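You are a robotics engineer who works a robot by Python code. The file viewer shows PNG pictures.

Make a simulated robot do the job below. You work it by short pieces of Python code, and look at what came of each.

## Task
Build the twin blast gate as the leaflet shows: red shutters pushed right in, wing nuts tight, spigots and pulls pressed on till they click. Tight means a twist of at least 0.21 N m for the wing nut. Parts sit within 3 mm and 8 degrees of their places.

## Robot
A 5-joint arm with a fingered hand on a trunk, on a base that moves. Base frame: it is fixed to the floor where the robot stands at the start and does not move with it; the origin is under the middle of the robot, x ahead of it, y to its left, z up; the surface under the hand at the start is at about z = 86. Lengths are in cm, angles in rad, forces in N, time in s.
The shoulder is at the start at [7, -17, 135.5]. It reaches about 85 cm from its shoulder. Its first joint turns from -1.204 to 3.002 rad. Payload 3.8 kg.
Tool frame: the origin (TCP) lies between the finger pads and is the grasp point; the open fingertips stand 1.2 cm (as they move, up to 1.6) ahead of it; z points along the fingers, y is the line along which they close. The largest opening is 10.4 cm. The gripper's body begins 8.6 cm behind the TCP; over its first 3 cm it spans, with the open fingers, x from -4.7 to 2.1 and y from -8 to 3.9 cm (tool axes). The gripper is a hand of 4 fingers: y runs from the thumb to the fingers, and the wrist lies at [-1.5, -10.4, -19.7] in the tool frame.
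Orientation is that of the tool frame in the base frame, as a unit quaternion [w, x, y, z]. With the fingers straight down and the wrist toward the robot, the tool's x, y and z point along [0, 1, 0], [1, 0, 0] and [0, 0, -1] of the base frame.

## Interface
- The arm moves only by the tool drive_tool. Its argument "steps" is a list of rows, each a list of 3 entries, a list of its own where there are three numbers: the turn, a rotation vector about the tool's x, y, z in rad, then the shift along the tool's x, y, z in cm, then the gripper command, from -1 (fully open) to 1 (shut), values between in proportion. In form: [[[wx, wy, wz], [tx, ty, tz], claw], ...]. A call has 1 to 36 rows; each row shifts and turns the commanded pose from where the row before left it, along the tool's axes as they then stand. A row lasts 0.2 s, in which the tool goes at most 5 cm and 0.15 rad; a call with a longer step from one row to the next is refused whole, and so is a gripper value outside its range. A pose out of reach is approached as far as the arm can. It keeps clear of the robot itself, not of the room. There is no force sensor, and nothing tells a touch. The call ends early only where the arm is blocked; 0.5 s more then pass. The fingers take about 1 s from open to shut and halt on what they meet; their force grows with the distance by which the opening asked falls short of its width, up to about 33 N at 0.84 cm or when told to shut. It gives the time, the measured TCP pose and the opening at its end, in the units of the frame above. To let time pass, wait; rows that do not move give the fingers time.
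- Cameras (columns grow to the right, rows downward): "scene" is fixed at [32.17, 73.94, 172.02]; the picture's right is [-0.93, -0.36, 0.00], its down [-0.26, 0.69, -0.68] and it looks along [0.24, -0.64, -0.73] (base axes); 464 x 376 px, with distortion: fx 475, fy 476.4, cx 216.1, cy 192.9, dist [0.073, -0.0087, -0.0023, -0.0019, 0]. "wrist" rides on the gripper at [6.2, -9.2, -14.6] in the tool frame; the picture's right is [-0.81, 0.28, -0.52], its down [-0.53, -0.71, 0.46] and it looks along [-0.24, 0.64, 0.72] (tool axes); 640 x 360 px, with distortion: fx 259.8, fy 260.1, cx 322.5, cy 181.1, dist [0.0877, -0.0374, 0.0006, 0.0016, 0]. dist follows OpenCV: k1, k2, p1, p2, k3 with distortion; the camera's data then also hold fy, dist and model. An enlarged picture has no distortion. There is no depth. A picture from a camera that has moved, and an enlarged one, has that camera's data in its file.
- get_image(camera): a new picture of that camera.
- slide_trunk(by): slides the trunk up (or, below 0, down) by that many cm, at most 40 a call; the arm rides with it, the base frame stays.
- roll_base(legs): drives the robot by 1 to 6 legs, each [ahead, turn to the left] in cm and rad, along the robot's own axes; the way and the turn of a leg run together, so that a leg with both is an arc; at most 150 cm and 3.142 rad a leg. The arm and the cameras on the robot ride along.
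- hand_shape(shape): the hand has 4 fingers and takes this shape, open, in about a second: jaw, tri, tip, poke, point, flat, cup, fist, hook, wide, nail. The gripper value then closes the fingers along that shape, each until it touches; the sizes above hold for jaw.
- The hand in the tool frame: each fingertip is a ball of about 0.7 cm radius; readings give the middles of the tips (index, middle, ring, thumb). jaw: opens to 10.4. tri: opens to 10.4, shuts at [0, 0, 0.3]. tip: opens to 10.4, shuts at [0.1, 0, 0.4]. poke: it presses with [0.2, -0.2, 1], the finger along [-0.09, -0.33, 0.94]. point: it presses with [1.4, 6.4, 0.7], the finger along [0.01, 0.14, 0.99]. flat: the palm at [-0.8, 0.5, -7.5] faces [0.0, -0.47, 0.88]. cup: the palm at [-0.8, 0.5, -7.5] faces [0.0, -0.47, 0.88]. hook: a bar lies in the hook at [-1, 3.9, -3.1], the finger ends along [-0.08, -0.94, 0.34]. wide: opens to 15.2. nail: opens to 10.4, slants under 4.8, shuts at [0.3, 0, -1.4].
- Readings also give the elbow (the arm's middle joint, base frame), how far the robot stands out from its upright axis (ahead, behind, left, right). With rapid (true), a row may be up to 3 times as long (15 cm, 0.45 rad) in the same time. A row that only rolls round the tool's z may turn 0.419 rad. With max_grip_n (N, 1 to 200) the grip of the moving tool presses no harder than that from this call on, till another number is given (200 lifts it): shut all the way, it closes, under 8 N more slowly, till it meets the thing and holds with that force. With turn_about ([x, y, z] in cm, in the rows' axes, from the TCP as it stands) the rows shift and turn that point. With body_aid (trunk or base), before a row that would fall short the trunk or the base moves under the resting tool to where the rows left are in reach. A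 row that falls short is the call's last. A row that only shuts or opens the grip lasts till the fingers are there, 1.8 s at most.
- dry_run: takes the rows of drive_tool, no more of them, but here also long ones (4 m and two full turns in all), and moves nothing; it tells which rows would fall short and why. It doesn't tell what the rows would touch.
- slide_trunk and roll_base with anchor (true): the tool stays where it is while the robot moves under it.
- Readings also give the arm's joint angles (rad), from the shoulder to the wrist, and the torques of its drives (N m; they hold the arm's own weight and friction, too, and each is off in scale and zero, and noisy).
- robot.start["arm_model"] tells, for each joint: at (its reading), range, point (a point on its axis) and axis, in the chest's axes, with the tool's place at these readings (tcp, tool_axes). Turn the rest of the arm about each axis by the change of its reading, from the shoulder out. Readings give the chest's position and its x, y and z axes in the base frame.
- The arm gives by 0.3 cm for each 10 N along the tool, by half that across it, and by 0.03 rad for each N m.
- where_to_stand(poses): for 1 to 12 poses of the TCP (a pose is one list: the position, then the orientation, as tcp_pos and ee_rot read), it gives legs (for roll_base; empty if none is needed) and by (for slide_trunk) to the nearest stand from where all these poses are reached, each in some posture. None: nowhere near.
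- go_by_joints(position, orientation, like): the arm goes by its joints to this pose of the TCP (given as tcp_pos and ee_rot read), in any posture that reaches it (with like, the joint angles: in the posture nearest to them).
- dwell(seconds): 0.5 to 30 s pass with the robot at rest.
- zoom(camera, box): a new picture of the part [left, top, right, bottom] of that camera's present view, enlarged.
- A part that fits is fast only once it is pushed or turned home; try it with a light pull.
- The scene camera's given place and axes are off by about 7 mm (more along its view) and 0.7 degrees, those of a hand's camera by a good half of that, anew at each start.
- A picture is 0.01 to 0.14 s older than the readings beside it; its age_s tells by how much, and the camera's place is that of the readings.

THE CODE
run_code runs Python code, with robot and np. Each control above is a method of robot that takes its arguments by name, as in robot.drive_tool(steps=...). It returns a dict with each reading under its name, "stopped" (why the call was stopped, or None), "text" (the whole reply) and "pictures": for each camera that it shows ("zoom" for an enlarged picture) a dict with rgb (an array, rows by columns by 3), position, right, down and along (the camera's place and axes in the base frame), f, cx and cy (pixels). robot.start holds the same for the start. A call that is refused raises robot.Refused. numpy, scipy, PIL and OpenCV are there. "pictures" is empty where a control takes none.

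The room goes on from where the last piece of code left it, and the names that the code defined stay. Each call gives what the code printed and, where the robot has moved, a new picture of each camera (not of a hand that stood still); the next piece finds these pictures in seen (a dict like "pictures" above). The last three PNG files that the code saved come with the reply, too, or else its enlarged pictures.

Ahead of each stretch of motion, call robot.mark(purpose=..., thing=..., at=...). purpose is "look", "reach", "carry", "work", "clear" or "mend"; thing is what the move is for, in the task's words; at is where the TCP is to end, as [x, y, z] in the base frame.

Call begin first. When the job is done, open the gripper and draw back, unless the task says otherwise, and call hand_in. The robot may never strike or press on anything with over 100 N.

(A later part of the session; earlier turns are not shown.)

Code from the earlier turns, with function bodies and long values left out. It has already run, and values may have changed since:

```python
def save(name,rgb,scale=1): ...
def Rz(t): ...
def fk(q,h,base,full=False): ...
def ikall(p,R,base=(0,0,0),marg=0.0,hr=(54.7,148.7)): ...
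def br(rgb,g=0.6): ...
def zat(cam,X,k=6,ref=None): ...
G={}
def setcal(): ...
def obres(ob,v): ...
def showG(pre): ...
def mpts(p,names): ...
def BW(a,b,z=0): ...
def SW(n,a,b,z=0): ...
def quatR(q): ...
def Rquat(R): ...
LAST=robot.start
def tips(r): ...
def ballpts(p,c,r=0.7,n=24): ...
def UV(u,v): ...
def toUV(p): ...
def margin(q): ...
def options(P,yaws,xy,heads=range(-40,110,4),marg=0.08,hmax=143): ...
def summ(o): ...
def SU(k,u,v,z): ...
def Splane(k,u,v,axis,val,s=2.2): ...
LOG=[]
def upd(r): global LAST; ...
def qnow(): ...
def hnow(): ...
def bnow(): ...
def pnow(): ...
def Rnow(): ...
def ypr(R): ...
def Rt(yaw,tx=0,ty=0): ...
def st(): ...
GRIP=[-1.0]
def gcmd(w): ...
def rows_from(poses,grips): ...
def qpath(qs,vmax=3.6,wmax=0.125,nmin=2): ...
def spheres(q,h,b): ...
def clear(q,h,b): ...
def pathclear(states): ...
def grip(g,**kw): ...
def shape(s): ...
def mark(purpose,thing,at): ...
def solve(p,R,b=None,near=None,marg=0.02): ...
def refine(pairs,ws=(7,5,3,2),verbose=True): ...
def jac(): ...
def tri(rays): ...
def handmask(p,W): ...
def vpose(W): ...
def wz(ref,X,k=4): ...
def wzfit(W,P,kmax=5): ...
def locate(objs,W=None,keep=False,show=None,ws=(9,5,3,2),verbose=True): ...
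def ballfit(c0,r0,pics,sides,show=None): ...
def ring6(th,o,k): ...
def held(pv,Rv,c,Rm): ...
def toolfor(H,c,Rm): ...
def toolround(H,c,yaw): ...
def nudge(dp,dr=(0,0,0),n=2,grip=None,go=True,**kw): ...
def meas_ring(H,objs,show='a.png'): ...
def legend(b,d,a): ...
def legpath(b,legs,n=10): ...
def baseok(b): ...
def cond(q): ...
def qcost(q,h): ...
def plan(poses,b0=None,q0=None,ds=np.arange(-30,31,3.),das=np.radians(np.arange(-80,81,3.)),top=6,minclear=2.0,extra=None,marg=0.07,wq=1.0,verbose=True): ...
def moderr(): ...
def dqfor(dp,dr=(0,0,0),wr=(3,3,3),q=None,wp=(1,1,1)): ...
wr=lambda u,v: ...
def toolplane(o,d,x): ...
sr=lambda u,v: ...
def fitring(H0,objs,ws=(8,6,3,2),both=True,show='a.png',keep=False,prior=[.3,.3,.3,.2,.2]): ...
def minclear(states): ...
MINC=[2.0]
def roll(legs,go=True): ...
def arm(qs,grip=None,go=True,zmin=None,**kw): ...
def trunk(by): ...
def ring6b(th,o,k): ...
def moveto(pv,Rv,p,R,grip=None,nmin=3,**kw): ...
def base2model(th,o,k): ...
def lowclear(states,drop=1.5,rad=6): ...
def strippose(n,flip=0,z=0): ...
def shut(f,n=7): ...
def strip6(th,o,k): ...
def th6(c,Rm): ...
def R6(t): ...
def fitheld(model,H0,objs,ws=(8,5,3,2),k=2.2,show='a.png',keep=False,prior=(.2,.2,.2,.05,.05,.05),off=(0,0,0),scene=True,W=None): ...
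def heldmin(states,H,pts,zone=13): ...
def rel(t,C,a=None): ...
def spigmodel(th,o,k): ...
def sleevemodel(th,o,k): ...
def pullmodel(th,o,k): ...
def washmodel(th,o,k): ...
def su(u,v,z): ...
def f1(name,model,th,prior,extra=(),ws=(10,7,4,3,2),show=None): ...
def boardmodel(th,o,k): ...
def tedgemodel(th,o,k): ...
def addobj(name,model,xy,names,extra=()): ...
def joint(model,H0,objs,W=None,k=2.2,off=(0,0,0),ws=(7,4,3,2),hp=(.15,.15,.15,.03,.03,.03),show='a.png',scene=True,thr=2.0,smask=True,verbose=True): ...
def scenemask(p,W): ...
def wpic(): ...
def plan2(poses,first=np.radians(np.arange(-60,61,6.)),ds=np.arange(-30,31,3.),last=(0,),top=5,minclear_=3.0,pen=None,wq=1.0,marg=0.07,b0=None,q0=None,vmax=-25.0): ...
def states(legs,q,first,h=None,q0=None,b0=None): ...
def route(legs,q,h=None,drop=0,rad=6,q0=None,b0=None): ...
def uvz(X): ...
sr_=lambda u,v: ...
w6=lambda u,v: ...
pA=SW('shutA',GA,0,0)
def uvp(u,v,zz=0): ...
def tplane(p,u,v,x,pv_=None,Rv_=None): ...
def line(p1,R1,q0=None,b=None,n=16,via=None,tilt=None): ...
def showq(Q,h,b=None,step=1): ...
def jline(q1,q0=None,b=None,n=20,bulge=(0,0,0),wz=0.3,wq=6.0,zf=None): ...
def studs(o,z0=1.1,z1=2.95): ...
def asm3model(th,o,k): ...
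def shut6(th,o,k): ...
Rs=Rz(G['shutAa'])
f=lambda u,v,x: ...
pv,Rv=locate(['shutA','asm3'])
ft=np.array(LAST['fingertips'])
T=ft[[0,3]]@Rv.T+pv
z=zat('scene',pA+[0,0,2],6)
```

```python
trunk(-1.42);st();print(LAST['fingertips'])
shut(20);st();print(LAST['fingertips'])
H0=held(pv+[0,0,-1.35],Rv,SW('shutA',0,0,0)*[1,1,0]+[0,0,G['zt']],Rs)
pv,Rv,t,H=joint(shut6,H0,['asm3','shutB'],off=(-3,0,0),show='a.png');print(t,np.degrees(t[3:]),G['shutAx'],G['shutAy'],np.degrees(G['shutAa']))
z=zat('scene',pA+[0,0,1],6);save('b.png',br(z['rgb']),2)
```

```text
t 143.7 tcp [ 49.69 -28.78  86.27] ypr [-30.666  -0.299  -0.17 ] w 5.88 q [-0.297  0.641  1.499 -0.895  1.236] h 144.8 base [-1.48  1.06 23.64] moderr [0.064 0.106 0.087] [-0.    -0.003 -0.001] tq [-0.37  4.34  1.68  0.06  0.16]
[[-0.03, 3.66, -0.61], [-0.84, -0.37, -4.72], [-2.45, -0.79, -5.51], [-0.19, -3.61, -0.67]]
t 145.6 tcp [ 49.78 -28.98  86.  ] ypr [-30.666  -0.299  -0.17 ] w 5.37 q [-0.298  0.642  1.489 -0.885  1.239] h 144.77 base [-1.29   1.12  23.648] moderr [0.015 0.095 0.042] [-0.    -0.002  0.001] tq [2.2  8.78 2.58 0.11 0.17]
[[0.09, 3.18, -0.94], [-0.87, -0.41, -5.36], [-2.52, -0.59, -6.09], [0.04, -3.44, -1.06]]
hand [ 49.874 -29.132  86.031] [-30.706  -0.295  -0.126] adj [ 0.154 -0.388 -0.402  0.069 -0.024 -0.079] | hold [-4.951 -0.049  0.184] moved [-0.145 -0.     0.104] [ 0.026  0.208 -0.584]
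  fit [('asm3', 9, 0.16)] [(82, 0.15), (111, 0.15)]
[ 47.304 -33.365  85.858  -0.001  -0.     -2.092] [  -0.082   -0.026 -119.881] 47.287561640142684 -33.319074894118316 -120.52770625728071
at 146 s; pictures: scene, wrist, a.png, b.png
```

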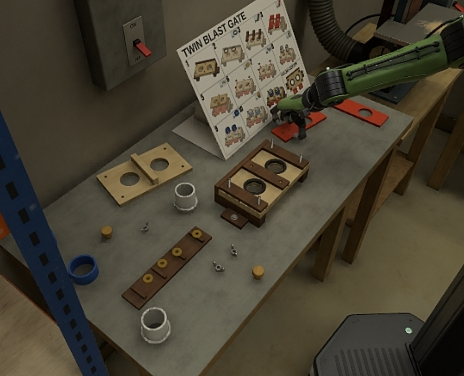

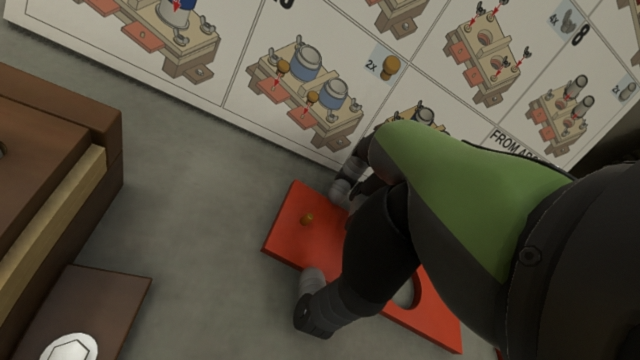

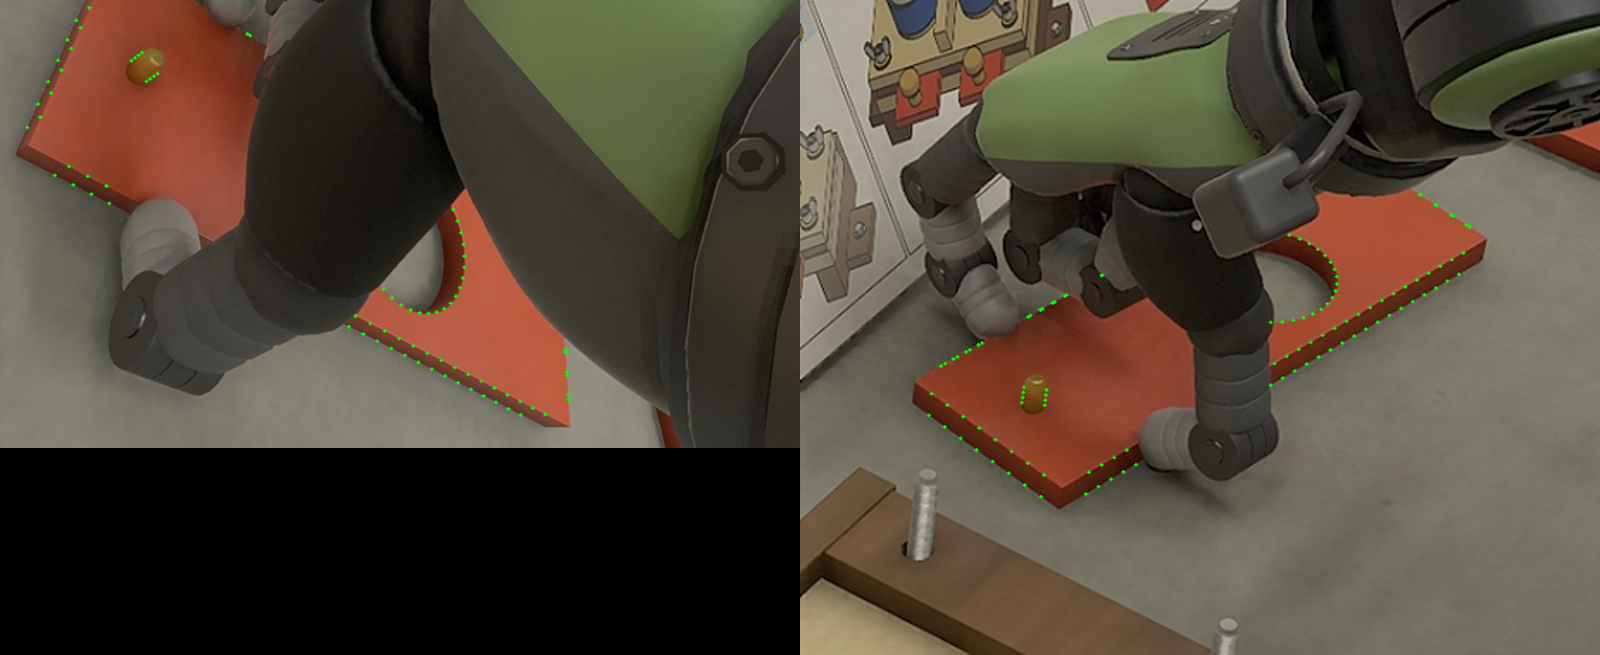

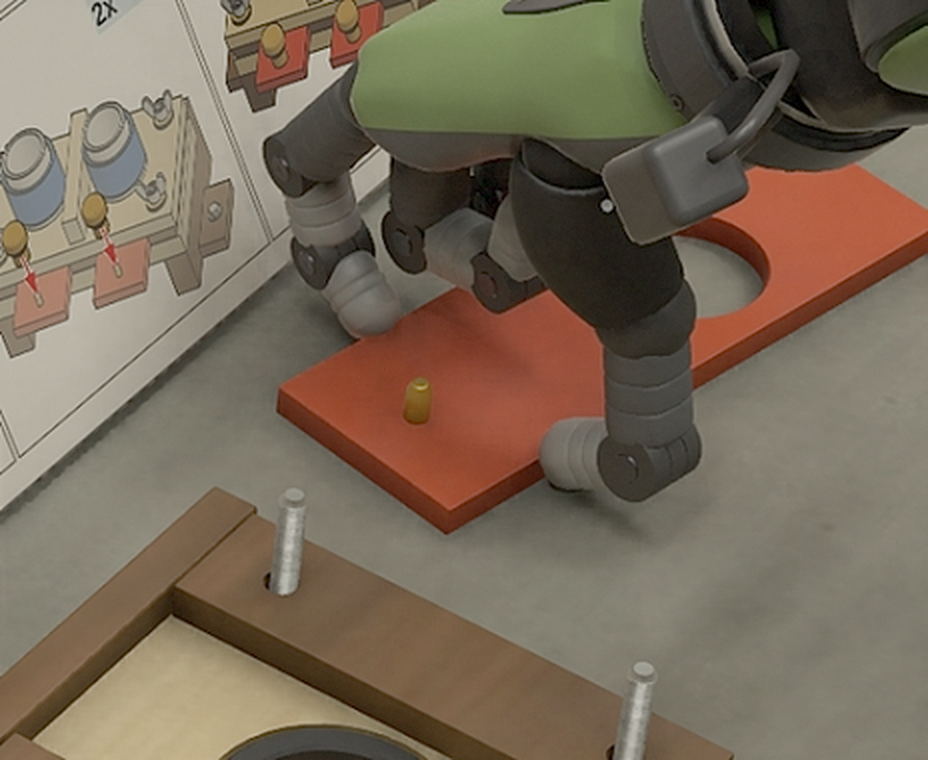

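```python
pR=BW(-7.7,-4.404,0.1)
mark('carry','red shutter',pR)
trunk(1.2);st();print(LAST['fingertips'])
pv,Rv,t,H=joint(shut6,H,['asm3','shutB'],off=(-3,0,0),hp=(0.3,0.15),ws=(14,9,5,3,2),show='a.png');print(t[:3]-[0,0,G['zt']],np.degrees(Rs[:2,:2].T@t[3:5]),np.degrees(t[5]))
z=zat('scene',SW('shutA',0,0,1),6);save('b.png',br(z['rgb']),2)
```

```text
t 146.5 tcp [ 49.87 -29.    86.95] ypr [-30.667   0.014  -0.256] w 5.19 q [-0.297  0.639  1.482 -0.881  1.236] h 146.13 base [-1.23   1.16  23.648] moderr [ 0.158  0.083 -0.151] [0.001 0.    0.001] tq [ 2.46 10.09  4.    0.16  0.27]
[[0.12, 2.83, -1.23], [-0.9, -0.42, -5.18], [-2.49, -0.82, -5.87], [0.1, -2.76, -1.13]]
Traceback (most recent call last):
  File "code139", line 4, in <module>
    pv,Rv,t,H=joint(shut6,H,['asm3','shutB'],off=(-3,0,0),hp=(0.3,0.15),ws=(14,9,5,3,2),show='a.png');print(t[:3]-[0,0,G['zt']],np.degrees(Rs[:2,:2].T@t[3:5]),np.degrees(t[5]))
              ~~~~~^^^^^^^^^^^^^^^^^^^^^^^^^^^^^^^^^^^^^^^^^^^^^^^^^^^^^^^^^^^^^^^^^^^^^^^^^^^^^^^^^^
ValueError: Inconsistent shapes between `x_scale` and `x0`.
at 148 s; pictures: scene, wrist, 619_zoom.png, 620_zoom.png, 622_zoom.png
```

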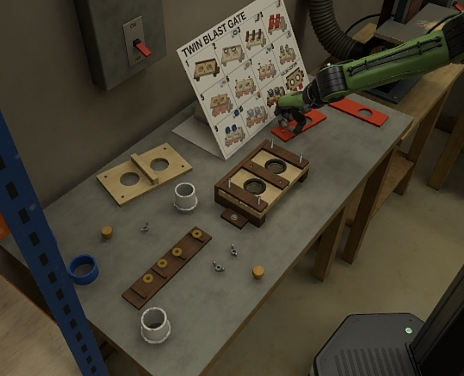

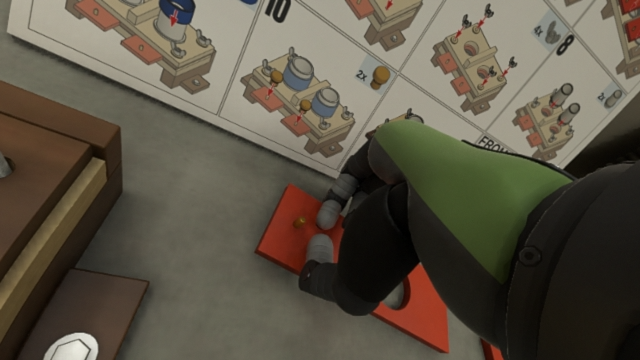

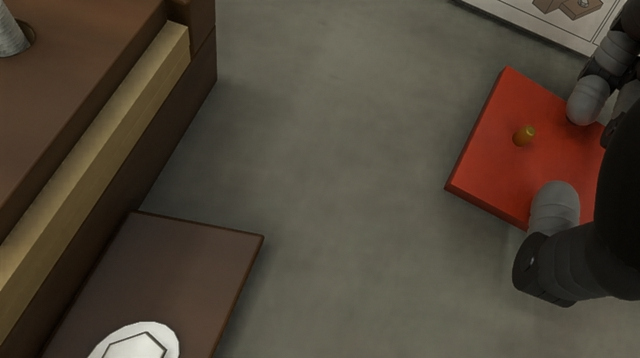

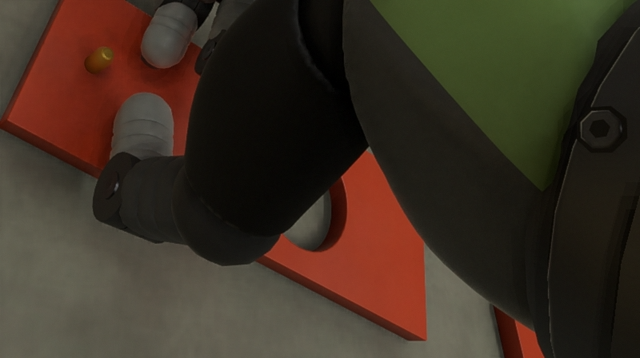

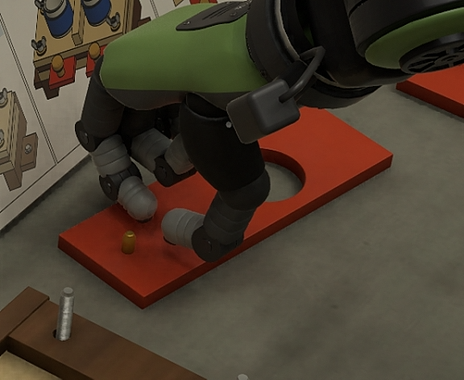

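```python
f=lambda u,v,x:tplane(z,(u-0.5)/2,(v-0.5)/2,x)
print('pv',pv,pv[2]-G['zt'])
print('thumb tip',f(574,455,0.04),'IP screw',f(628,467,0.95),'IP low',f(640,501,0.95))
print('idx tip',f(368,305,0.09),'DIP screw',f(308,264,0.85),'PIP',f(281,166,0.95))
print('mid DIP',f(486,283,-0.1),'mid PIP',f(402,241,-0.1))
for r in LOG[-32:]:
    if r.get('shape')=='nail':
        ft=r['fingertips'];zz=r['tcp_pos'][2]-G['zt']
        if zz<2: print(round(r['time_s'],1),'w',r['grip_width'],'gap %.2f'%(ft[0][1]-ft[3][1]),'tip heights %.2f %.2f'%(zz-ft[0][2],zz-ft[3][2]),'tq',r['joint torques'][:3])
z2=zat('scene',SW('shutA',-4,0,1),6);save('b.png',br(z2['rgb']),2)
```

```text
pv [ 49.874 -29.132  86.031] 0.14985374366396798
thumb tip [ 0.04 -3.62 -0.97] IP screw [ 0.95 -5.92 -2.66] IP low [ 0.95 -6.41 -2.01]
idx tip [ 0.09  3.1  -1.02] DIP screw [ 0.85  4.42 -1.78] PIP [ 0.95  5.51 -4.  ]
mid DIP [-0.1  -0.19 -3.68] mid PIP [-0.1   2.48 -3.2 ]
100.2 w 4.17 gap 5.69 tip heights 1.13 1.21 tq [3.6, 8.62, -0.63]
102.7 w 2.43 gap 4.10 tip heights 0.88 1.00 tq [5.92, 11.48, -0.75]
122.7 w 4.15 gap 5.67 tip heights 0.91 0.98 tq [8.93, 6.29, -0.84]
124.6 w 2.39 gap 3.97 tip heights 0.84 1.08 tq [9.38, 6.39, -0.71]
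142.8 w 5.89 gap 7.45 tip heights 1.81 1.84 tq [3.43, 9.28, -0.81]
143.7 w 5.88 gap 7.27 tip heights 1.00 1.06 tq [-0.37, 4.34, -0.95]
145.6 w 5.37 gap 6.62 tip heights 1.06 1.18 tq [2.2, 8.78, -0.72]
146.5 w 5.19 gap 5.59 tip heights 2.30 2.20 tq [2.46, 10.09, -0.79]
at 148 s; pictures: b.png
```

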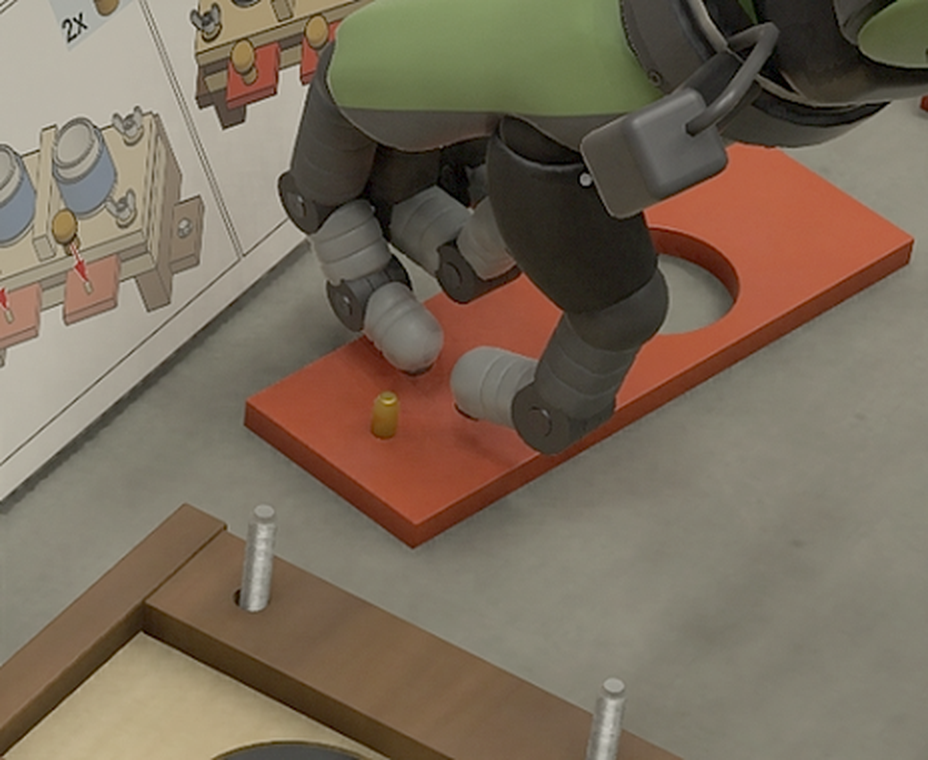

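```python
pe=SW('shutB',6.25,0,0);pe[2]=G['zt']-0.55
print('B end 162');r1=plan2([(pe,Rt(162))],first=np.radians(np.arange(-130,110,10.)),ds=np.arange(-30,31,5.),last=(0,-0.6,0.6),top=3,minclear_=1)
pp=BW(3.8,4.35,0)
print('place 162');r2=plan2([(pp,Rt(162))],first=np.radians(np.arange(-130,110,10.)),ds=np.arange(-30,31,5.),last=(0,-0.6,0.6),top=3,minclear_=1)
```

```text
B end 162
c 10.46 [(0, -40), (-10, 0)] pose 0 [162.   0.   0.] [ 0.988  0.27   0.202 -1.838  2.896] h 133.3 uv [  2. -43.] hd -16 cond [1.9 6.5] clear 8.4 sandtab
c 12.14 [(0, -10), (-5, -34)] pose 0 [162.   0.   0.] [ 0.771  0.185  0.43  -1.844  2.921] h 139.6 uv [  1. -38.] hd -21 cond [1.9 6.2] clear 8.4 sandtab
place 162
c 14.00 [(0, 20), (-10, 0)] pose 0 [162.   0.   0.] [-1.075  2.443  1.036  1.503  0.533] h 114.7 uv [ -6. -38.] hd 44 cond [3.2 6.2] clear 7.5 leaflet
at 148 s; pictures: none, as the robot has not moved
```

```python
mark('mend','red shutter',pA+[0,0,-0.3])
def hold_grip(w,n=6,**kw):
    GRIP[0]=gcmd(w);return upd(robot.drive_tool(steps=[[[0,0,0],[0,0,0],gcmd(w)]]*n,**kw))
hold_grip(5.65,7);st();print(LAST['fingertips'])
Hs=held(pnow(),Rnow(),np.r_[47.304,-33.365,G['zt']],Rz(np.radians(-119.9)))
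pv,Rv,t,H=joint(shut6,Hs,['asm3','shutB'],off=(-3,0,0),show='a.png');print(t[:3]-[0,0,G['zt']],np.degrees(t[3:]))
ft=np.array(LAST['fingertips']);T=ft[[0,3]]@Rv.T+pv
print('tips in shutter frame',((T-t[:3])@R6(t)).round(2))
```

```text
t 150.0 tcp [ 49.87 -29.    86.96] ypr [-30.667   0.014  -0.256] w 5.66 q [-0.297  0.639  1.484 -0.881  1.236] h 146.13 base [-1.23   1.16  23.648] moderr [ 0.118  0.013 -0.19 ] [0.    0.001 0.   ] tq [2.93 9.75 3.7  0.24 0.23]
[[0.05, 3.52, -0.76], [-0.94, -0.44, -4.69], [-2.48, -0.72, -5.57], [0.0, -3.62, -0.87]]
hand [ 49.816 -29.19   87.036] [-30.678   0.053  -0.15 ] adj [-0.356 -0.48   0.579  0.007 -0.088 -0.054] | hold [-4.876  0.026  1.177] moved [0.182 0.006 0.075] [-0.04  -0.069  0.426]
  fit [('asm3', 13, 0.33)] [(92, 0.16), (127, 0.16)]
[ 47.347 -33.4    -0.009] [   0.029   -0.021 -120.337]
tips in shutter frame [[-4.91  3.53  1.92]
 [-4.9  -3.61  2.03]]
at 150 s; pictures: scene, wrist, a.png
```

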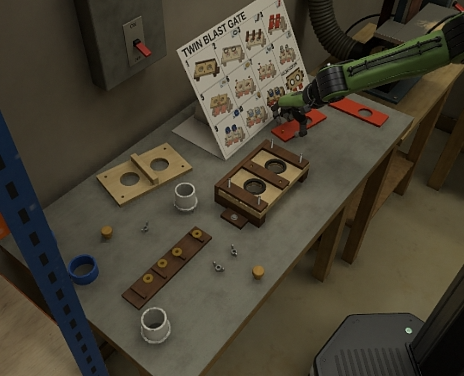

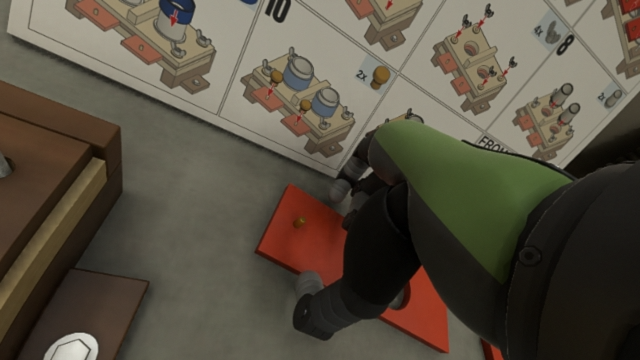

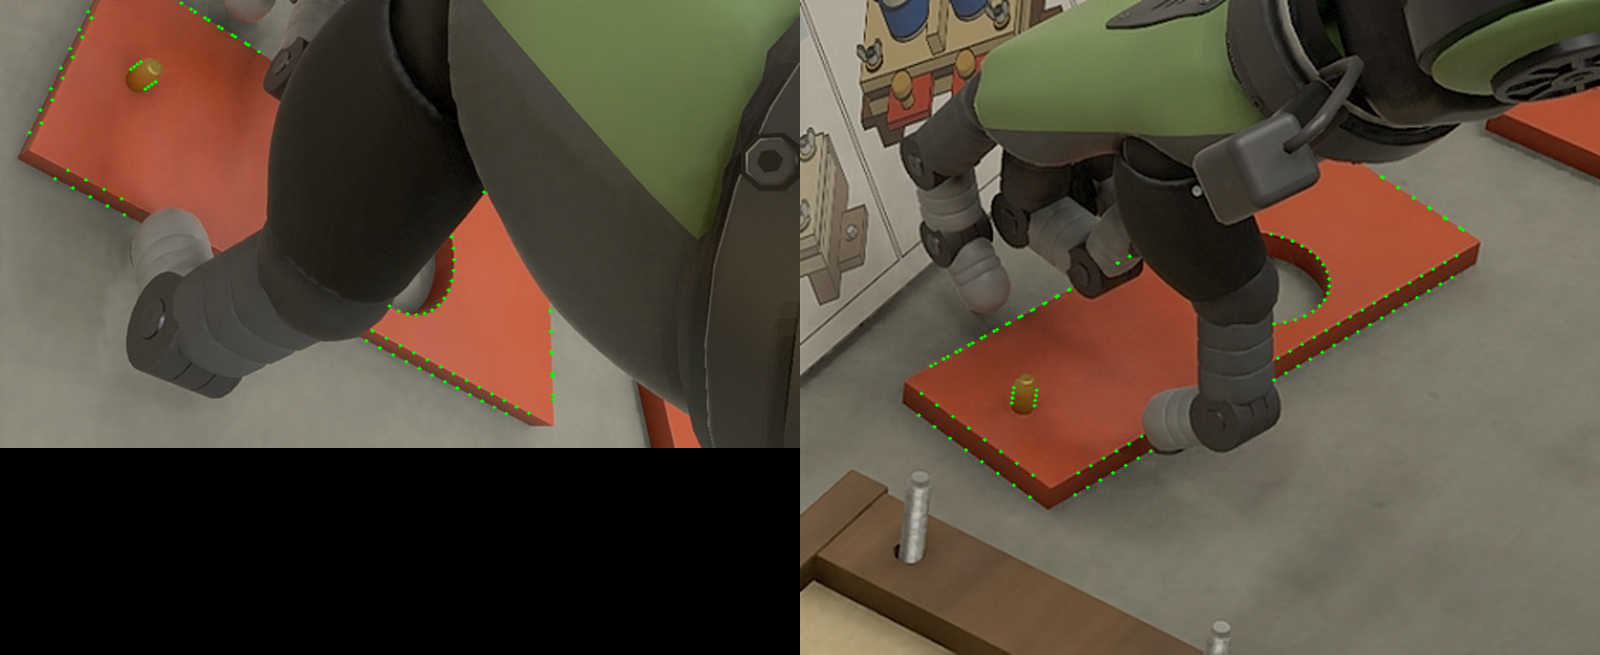

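```python
G['shutAx'],G['shutAy'],G['shutAa']=t[0],t[1],t[5]
def tiph():
    ft=np.array(LAST['fingertips']);zz=pnow()[2]-G['zt'];print('   gap %.2f tip heights %.2f %.2f'%(ft[0,1]-ft[3,1],zz-ft[0,2],zz-ft[3,2]),ft[[0,3]].tolist())
trunk(-1.55);st();tiph()
shut(20,8);st();tiph()
Hs=held(pnow(),Rnow(),t[:3],R6(t))
pv,Rv,t,H=joint(shut6,Hs,['asm3','shutB'],off=(-3,0,0),show='a.png');print(t[:3]-[0,0,G['zt']],np.degrees(t[3:]))
ft=np.array(LAST['fingertips']);T=ft[[0,3]]@Rv.T+pv
print('tips in shutter frame',((T-t[:3])@R6(t)).round(2))
z=zat('scene',pA+[0,0,1],6);save('b.png',br(z['rgb']),2)
```

```text
t 150.9 tcp [ 49.66 -28.94  86.06] ypr [-30.666  -0.199  -0.113] w 5.57 q [-0.298  0.644  1.497 -0.892  1.239] h 144.47 base [-1.49   1.18  23.635] moderr [ 0.001 -0.008  0.178] [0.003 0.    0.   ] tq [-0.1   5.07  1.63  0.22  0.22]
   gap 7.22 tip heights 0.97 1.06 [[-0.12, 3.63, -0.79], [-0.03, -3.59, -0.88]]
t 152.8 tcp [ 49.8  -28.84  85.73] ypr [-30.51   -0.1    -0.057] w 5.28 q [-0.298  0.641  1.492 -0.885  1.237] h 144.45 base [-1.37   1.25  23.653] moderr [ 0.088 -0.04   0.05 ] [0.002 0.001 0.001] tq [ 1.24  8.51  1.78 -0.25  0.17]
   gap 6.47 tip heights 0.86 0.96 [[-0.03, 3.24, -1.01], [0.0, -3.23, -1.11]]
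hand [ 49.895 -28.76   85.973] [-30.63   -0.145   0.116] adj [ 0.421  0.303 -0.925  0.093  0.079  0.038] | hold [-5.166  0.107  0.105] moved [ 0.007 -0.096  0.242] [ 0.013 -0.295 -0.716]
  fit [('asm3', 12, 0.17)] [(67, 0.11), (105, 0.17)]
[ 47.355 -33.26   -0.023] [  -0.093    0.014 -119.741]
tips in shutter frame [[-5.08  3.21  1.14]
 [-5.21 -3.26  1.23]]
at 153 s; pictures: scene, wrist, a.png, b.png
```

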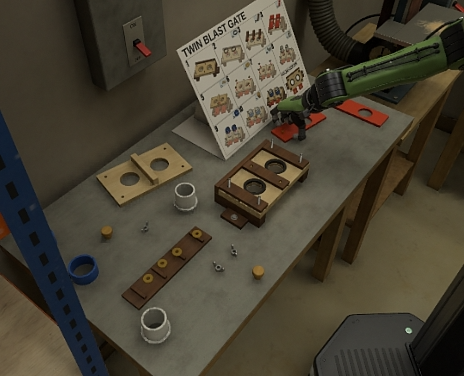

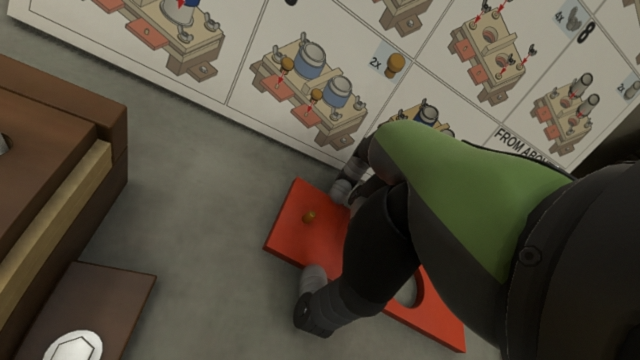

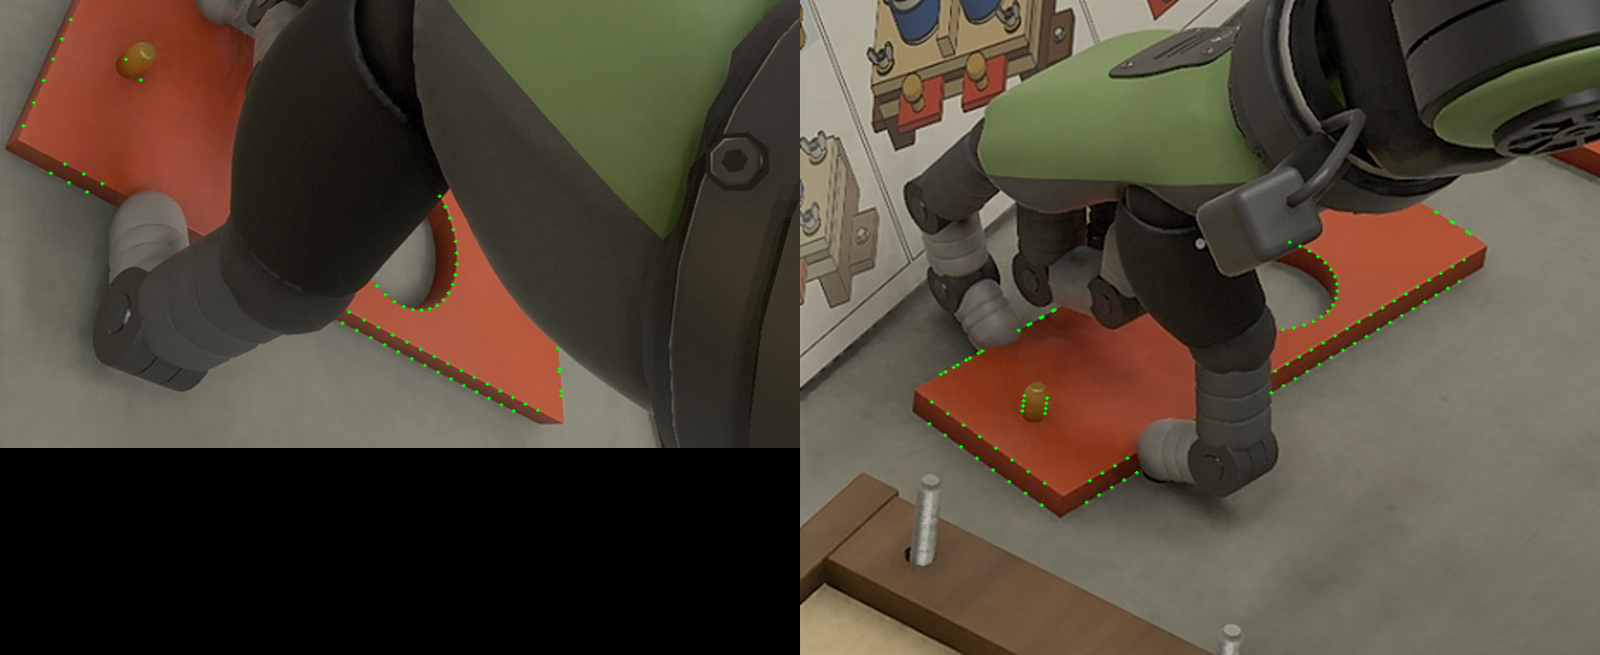

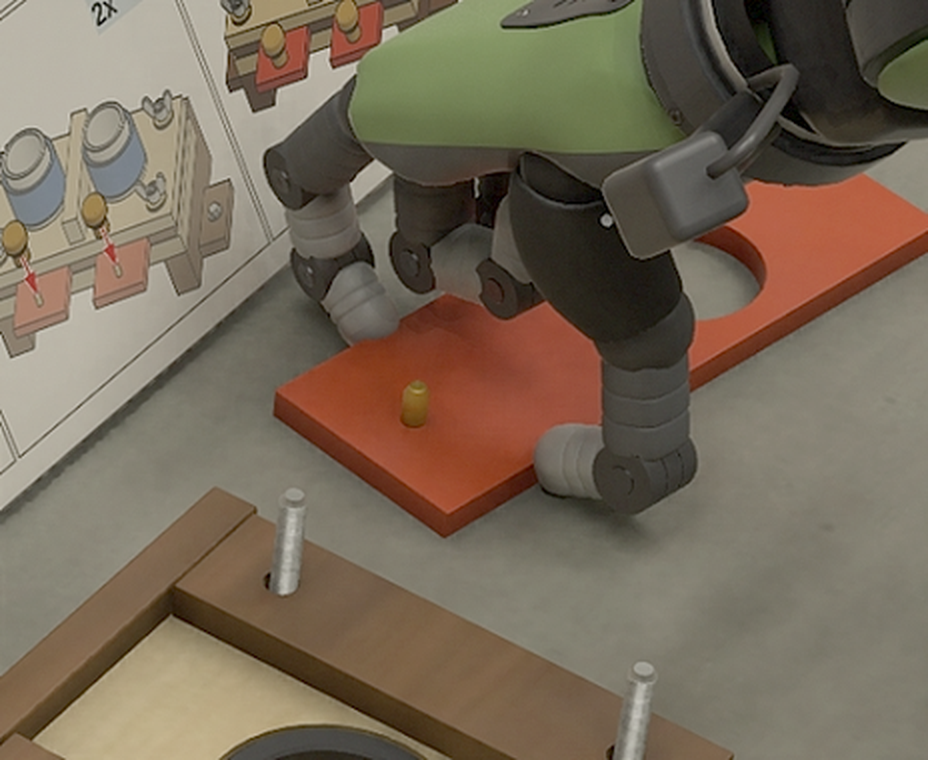

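```python
mark('carry','red shutter',pR)
trunk(1.1);st();tiph()
z=zat('scene',SW('shutA',-1,0,1),6);save('b.png',br(z['rgb']),2)
```

```text
t 153.7 tcp [ 49.78 -29.    86.51] ypr [-30.667   0.014  -0.256] w 5.31 q [-0.297  0.639  1.484 -0.881  1.236] h 145.54 base [-1.13  1.08 23.64] moderr [-0.068  0.099 -0.05 ] [0.    0.001 0.   ] tq [ 2.63 10.46  4.14  0.18  0.27]
   gap 6.22 tip heights 1.60 1.74 [[-0.05, 2.99, -0.97], [0.0, -3.23, -1.11]]
at 154 s; pictures: scene, wrist, b.png
```

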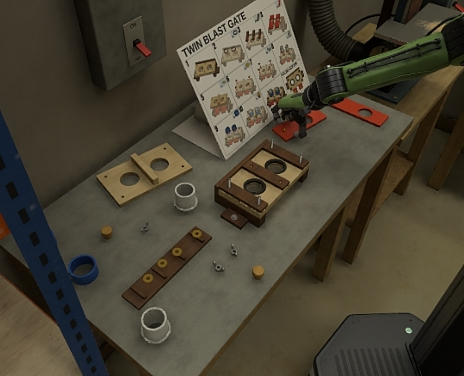

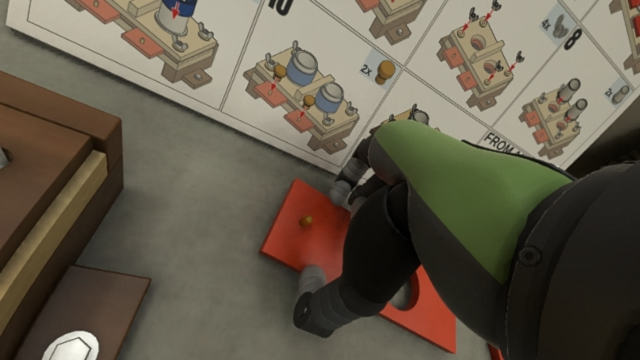

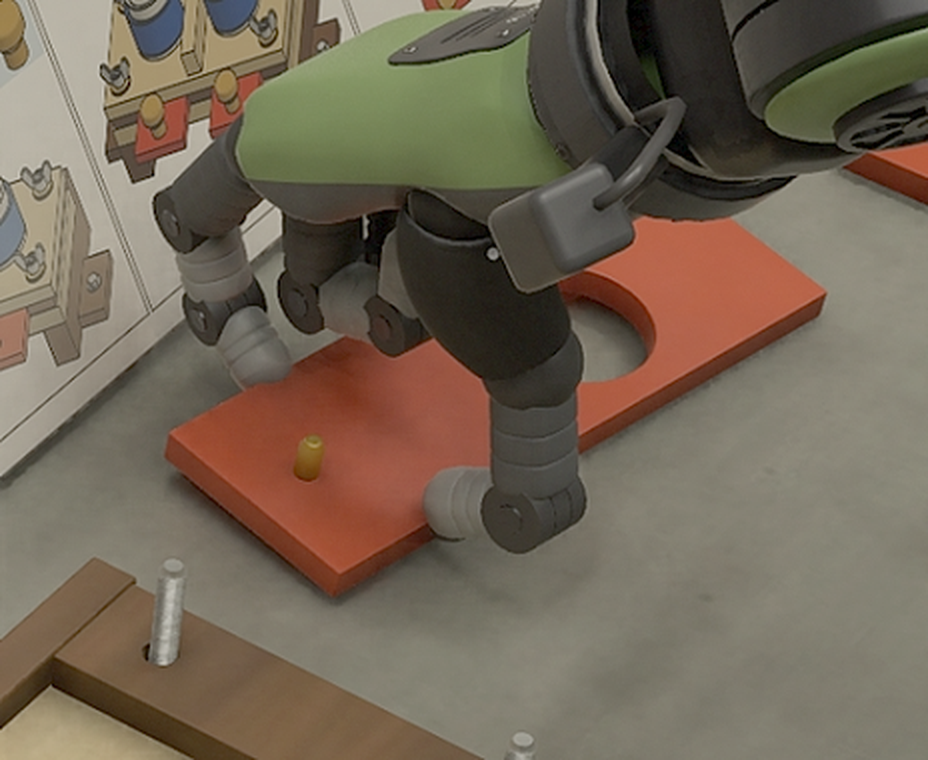

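```python
pv,Rv,t,H=joint(shut6,H,['asm3','shutB'],off=(-3,0,0),hp=(0.3,0.3,0.3,0.06,0.1,0.06),ws=(14,9,5,3,2),show='a.png')
def shinfo(t):
    R=R6(t);print('ends above bench: pin %.2f hole %.2f'%((t[:3]+R@[-8.24,0,0])[2]-G['zt'],(t[:3]+R@[8.24,0,0])[2]-G['zt']),'roll %.1f pitch %.1f yaw %.1f'%(np.degrees(R[2,1]),np.degrees(R[2,0]),np.degrees(t[5])))
    ft=np.array(LAST['fingertips']);T=ft[[0,3]]@Rv.T+pv;print('tips in shutter frame',((T-t[:3])@R).round(2).tolist())
shinfo(t)
```

```text
hand [ 49.757 -29.147  86.587] [-30.682  -0.006  -0.07 ] adj [-0.363 -0.489  0.645  0.107 -0.054 -0.064] | hold [-4.917 -0.042  0.285] moved [ 0.249 -0.148  0.18 ] [-5.596  1.398 -0.32 ]
  fit [('asm3', 12, 0.09)] [(78, 0.18), (117, 0.16)]
ends above bench: pin 0.57 hole 0.28 roll 5.5 pitch -1.0 yaw -119.5
tips in shutter frame [[-4.82, 3.23, 0.86], [-5.01, -2.94, 1.59]]
at 154 s; pictures: a.png
```

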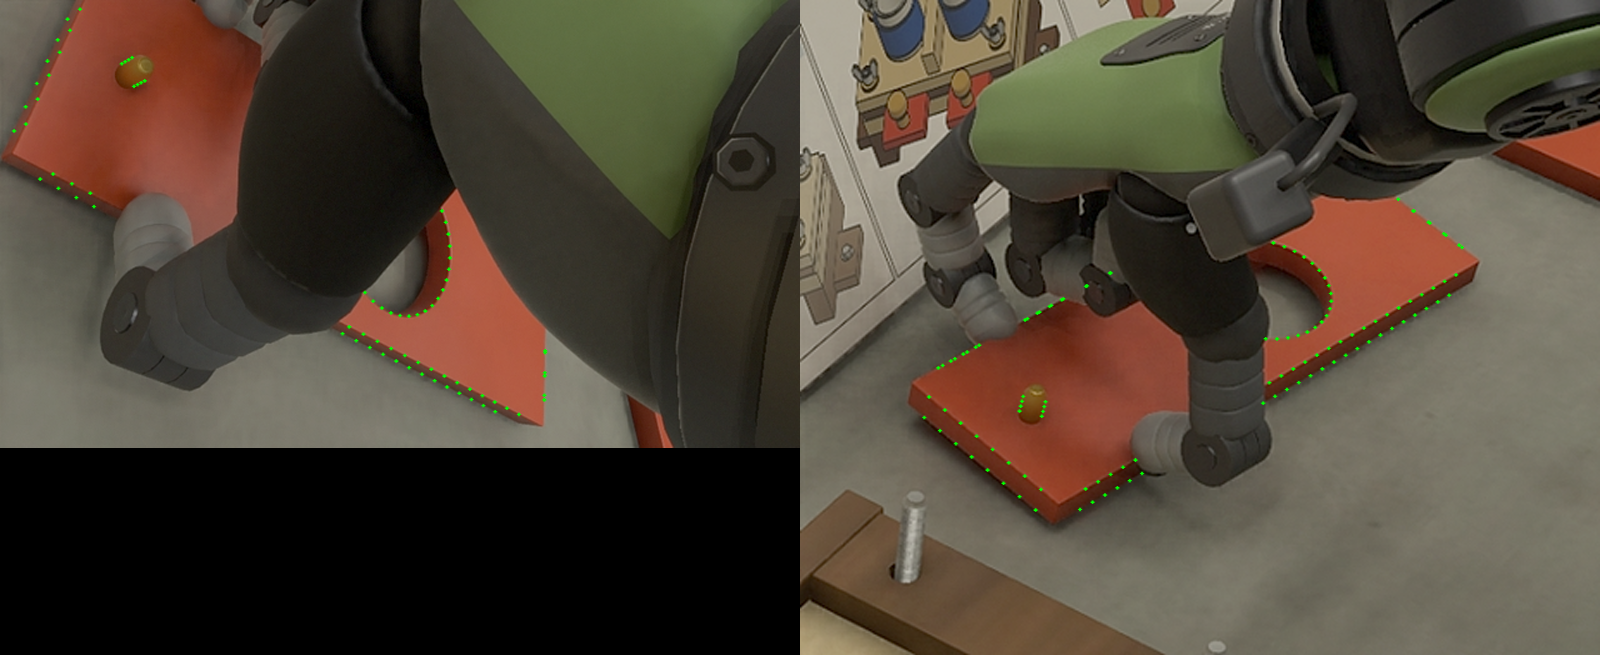

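```python
G['shutAx'],G['shutAy'],G['shutAa']=t[0],t[1],t[5]
GE=6.25
pe=SW('shutA',GE,0,0);pe[2]=G['zt']-0.55;ye=np.degrees(G['shutAa'])
print('A end');rA=plan2([(pe,Rt(ye))],first=np.radians(np.arange(-60,31,6.)),ds=np.arange(-21,13,3.),top=6,minclear_=1)
for nm,bb in(('R',-4.404),('L',4.343)):
    pp=BW(2.3,bb,-0.3)
    print('place',nm);r2=plan2([(pp,Rt(-18,3))],first=np.radians(np.arange(-30,70,6.)),ds=np.arange(-21,13,3.),top=4,minclear_=1)
print(Rt(0,10)[:,1],Rt(0,0,10)[:,0])
```

```text
A end
c 5.96 [(0, -6), (-6, 0)] pose 0 [-119.    0.    0.] [ 0.266  0.559  1.073 -1.762  2.125] h 139.0 uv [ -1. -38.] hd 18 cond [1.8 5. ] clear 4.8 leaflet
c 5.97 [(-12, 0)] pose 0 [-119.    0.    0.] [ 0.394  0.579  0.828 -1.678  2.145] h 139.4 uv [ -6. -42.] hd 24 cond [1.8 4.8] clear 4.8 leaflet
c 7.24 [(0, -12)] pose 0 [-119.    0.    0.] [ 0.145  0.554  1.367 -1.899  2.097] h 136.5 uv [  2. -33.] hd 12 cond [1.8 5.5] clear 4.8 leaflet
c 10.30 [(-15, 0)] pose 0 [-119.    0.    0.] [ 0.453  0.618  0.979 -1.877  2.094] h 132.5 uv [ -7. -44.] hd 24 cond [3.1 6.6] clear 4.8 leaflet
place R
c 4.72 [(0, 6), (9, 0)] pose 0 [-18.   3.  -0.] [-0.567  0.694  2.189 -1.321  1.303] h 138.7 uv [  9. -27.] hd 30 cond [1.4 5.2] clear 7.2 leaflet
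c 5.04 [(9, 0)] pose 0 [-18.   3.  -0.] [-0.411  0.559  2.288 -1.493  1.056] h 134.9 uv [  8. -26.] hd 24 cond [1.9 6.4] clear 7.2 leaflet
c 5.33 [(0, 6), (6, 0)] pose 0 [-18.   3.  -0.] [-0.448  0.615  2.105 -1.332  1.197] h 139.5 uv [  7. -29.] hd 30 cond [1.6 5.4] clear 7.2 leaflet
c 5.33 [(0, 6)] pose 0 [-18.   3.  -0.] [-0.235  0.522  1.974 -1.38   1.049] h 139.4 uv [  2. -33.] hd 30 cond [1.9 5.9] clear 7.2 leaflet
place L
c 4.71 [(0, 18)] pose 0 [-18.   3.  -0.] [-0.217  0.572  1.953 -1.481  1.241] h 138.8 uv [  2. -33.] hd 42 cond [1.7 5.5] clear 8.5 leaflet
c 4.81 [(0, 12), (12, 0)] pose 0 [-18.   3.  -0.] [-0.515  0.679  2.313 -1.542  1.357] h 135.0 uv [ 12. -26.] hd 36 cond [1.6 5.6] clear 8.5 leaflet
c 4.84 [(0, 18), (12, 0)] pose 0 [-18.   3.  -0.] [-0.679  0.801  2.197 -1.363  1.608] h 138.9 uv [ 13. -27.] hd 42 cond [1.3 5.1] clear 8.5 leaflet
c 4.96 [(0, 18), (-3, 0)] pose 0 [-18.   3.  -0.] [-0.11   0.546  1.913 -1.531  1.178] h 137.3 uv [ -0. -35.] hd 42 cond [1.9 5.8] clear 8.5 leaflet
[ 0.985  0.    -0.174] [0.    0.985 0.174]
at 154 s; pictures: none, as the robot has not moved
```

```python
mark('mend','red shutter',pnow()+[0,0,-0.4])
trunk(-0.45);hold_grip(5.9,4);st();tiph()
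Hs=held(pnow(),Rnow(),np.r_[t[:2],G['zt']],Rz(t[5]))
pv,Rv,t,H=joint(shut6,Hs,['asm3','shutB'],off=(-3,0,0),hp=(0.3,0.3,0.3,0.03,0.03,0.03),ws=(12,8,5,3,2),show='a.png');shinfo(t)
G['shutAx'],G['shutAy'],G['shutAa']=t[0],t[1],t[5]
pe=SW('shutA',GE,0,0);pe[2]=G['zt']-0.55;ye=np.degrees(G['shutAa'])
for a in(-4,-6,-8,-10,-12,-14):
    b=legend(bnow(),0,np.radians(a));print(a,[(q.round(2),round(h,1),np.round(cond(q),1)) for q,h in ikall(pe,Rt(ye),b,marg=0.03)])
```

```text
t 155.9 tcp [ 49.81 -28.92  86.36] ypr [-30.666  -0.142  -0.213] w 5.84 q [-0.297  0.641  1.489 -0.885  1.236] h 145.1 base [-1.24   1.17  23.648] moderr [-0.022  0.049  0.077] [ 0.001  0.    -0.001] tq [1.24 8.81 2.47 0.11 0.25]
   gap 6.91 tip heights 1.11 1.15 [[-0.03, 3.32, -0.63], [-0.07, -3.59, -0.67]]
hand [ 49.831 -29.058  86.272] [-30.642  -0.019  -0.203] adj [-0.003 -0.827 -0.013  0.096 -0.025 -0.038] | hold [-4.967 -0.026  0.414] moved [ 0.171 -0.052 -0.085] [-0.162 -0.046 -0.441]
  fit [('asm3', 11, 0.25)] [(83, 0.19), (115, 0.18)]
ends above bench: pin -0.01 hole 0.00 roll 0.0 pitch 0.0 yaw -119.0
tips in shutter frame [[-4.84, 3.49, 1.03], [-5.0, -3.42, 1.07]]
-4 []
-6 [(array([ 0.16,  0.52,  0.92, -1.51,  2.18]), np.float64(147.0), array([1.1, 4.8]))]
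-8 [(array([ 0.14,  0.53,  1.07, -1.63,  2.16]), np.float64(144.1), array([1.2, 4.9]))]
-10 [(array([ 0.14,  0.54,  1.22, -1.76,  2.13]), np.float64(140.5), array([1.5, 5. ]))]
-12 [(array([ 0.15,  0.56,  1.37, -1.9 ,  2.09]), np.float64(136.2), array([1.8, 5.5]))]
-14 []
at 156 s; pictures: scene, wrist, a.png
```

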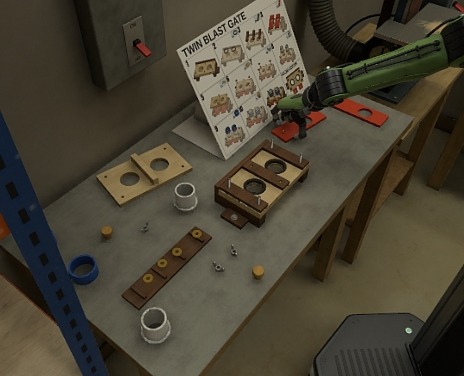

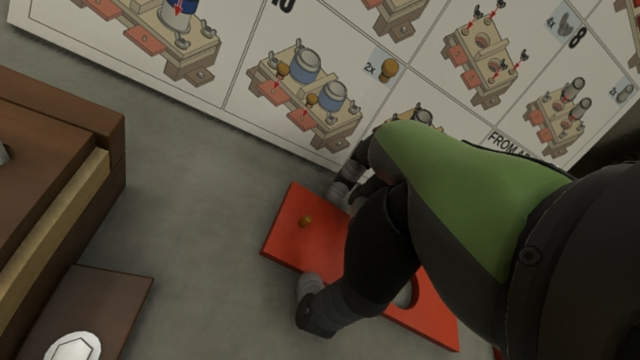

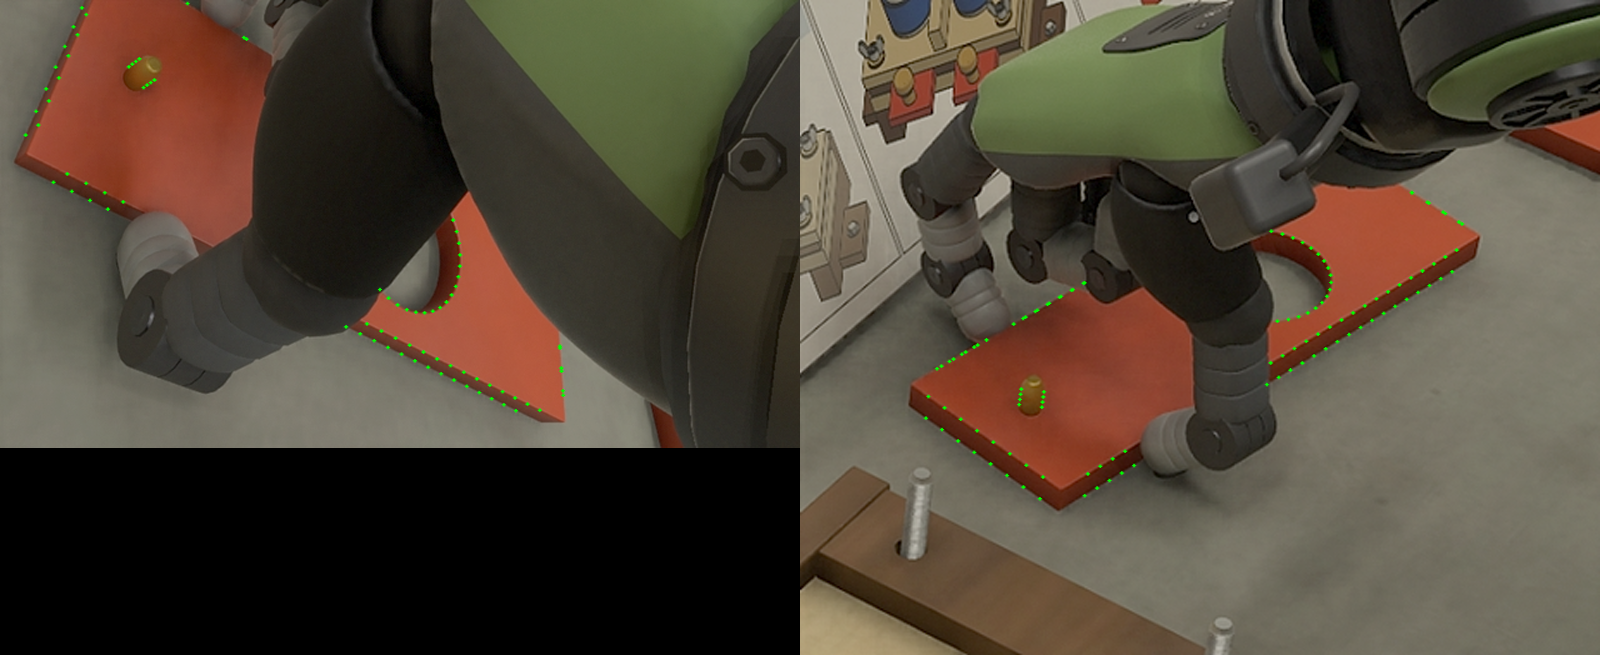

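```python
legs=[(0,np.radians(-10))];b1=legend(bnow(),0,legs[0][1]);(qE,hE),=ikall(pe,Rt(ye),b1,marg=0.03)
route(legs,qE,h=148.2,drop=0)
Q=jline(qE,b=b1);showq(Q,148.2,b1,2)
print([toUV(fk(qnow(),148.2,b)[0]).round(1) for b in legpath(bnow(),legs,4)])
```

```text
roll first: 2.5 leaflet (3.5, 'table') | arm first: 2.1 leaflet (3.5, 'table') | z end 93.0
[-20.3  21.6] z 3.5 [-44.   0.   0.] [-0.28  0.63  1.48 -0.93  1.28] 5.6 leaflet
[-20.4  21.7] z 3.5 [-52.   2.   0.] [-0.24  0.62  1.47 -1.02  1.37] 5.8 leaflet
[-20.5  21.8] z 3.6 [-60.   3.   1.] [-0.2   0.61  1.46 -1.12  1.46] 6.1 leaflet
[-20.7  21.9] z 3.8 [-68.   3.   0.] [-0.16  0.59  1.44 -1.21  1.54] 6.5 leaflet
[-20.8  22. ] z 4.0 [-76.   4.   0.] [-0.12  0.58  1.41 -1.31  1.63] 7.1 leaflet
[-20.9  22.1] z 4.4 [-84.   4.  -0.] [-0.07  0.57  1.38 -1.4   1.72] 7.7 leaflet
[-21.   22.1] z 4.8 [-92.   4.  -1.] [-0.02  0.56  1.35 -1.49  1.81] 8.5 leaflet
[-21.1  22.2] z 5.4 [-100.    3.   -1.] [ 0.02  0.55  1.31 -1.57  1.9 ] 9.3 leaflet
[-21.3  22.3] z 6.0 [-108.    2.   -1.] [ 0.07  0.55  1.28 -1.65  1.99] 9.7 leaflet
[-21.4  22.3] z 6.7 [-115.    1.   -0.] [ 0.11  0.54  1.24 -1.73  2.08] 8.9 leaflet
[array([-10.4,  24.6]), array([-13.7,  23.8]), array([-17. ,  22.8]), array([-20.2,  21.5])]
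at 156 s; pictures: none, as the robot has not moved
```

```python
MINC[0]=1.5
mark('mend','red shutter',pe)
trunk(3.1);roll(legs);st()
(qE,hE),=ikall(pe,Rt(ye),bnow(),marg=0.03);Q=jline(qE);arm(Q,grip=gcmd(4.5));st();print(LAST['fingertips'])
pv,Rv=locate(['shutA','shutB'],show='a.png');print(pe,ye)
z=zat('scene',pe+[0,0,3],5);save('b.png',br(z['rgb']),2)
```

```text
t 158.2 tcp [ 43.79 -37.32  89.12] ypr [-40.609  -0.065  -0.408] w 5.9 q [-0.298  0.641  1.485 -0.883  1.237] h 148.13 base [-1.18   1.13  13.733] moderr [-0.031  0.145 -0.078] [-0.     0.001  0.   ] tq [3.28 9.54 3.73 0.16 0.19]
t 161.4 tcp [ 44.22 -38.58  92.65] ypr [-118.712    0.111   -0.028] w 4.42 q [ 0.133  0.539  1.223 -1.756  2.129] h 148.12 base [-1.35   1.16  13.768] moderr [ 0.105  0.018 -0.055] [-0.     0.     0.001] tq [ 7.22  9.93  4.15 -0.19  0.21]
[[0.14, 2.99, -1.4], [-0.94, -0.38, -4.7], [-2.5, -0.75, -5.57], [0.04, -3.0, -1.52]]
vis [ 44.169 -38.879  92.804] [-118.953    0.205   -0.076] adj [ 0.271 -0.334 -0.668  0.072 -0.11  -0.015] n [('shutA', 85), ('shutB', 53)] med 0.30 inl 0.89
[ 44.246 -38.785  85.331] -119.01218179437078
at 161 s; pictures: scene, wrist, a.png, b.png
```

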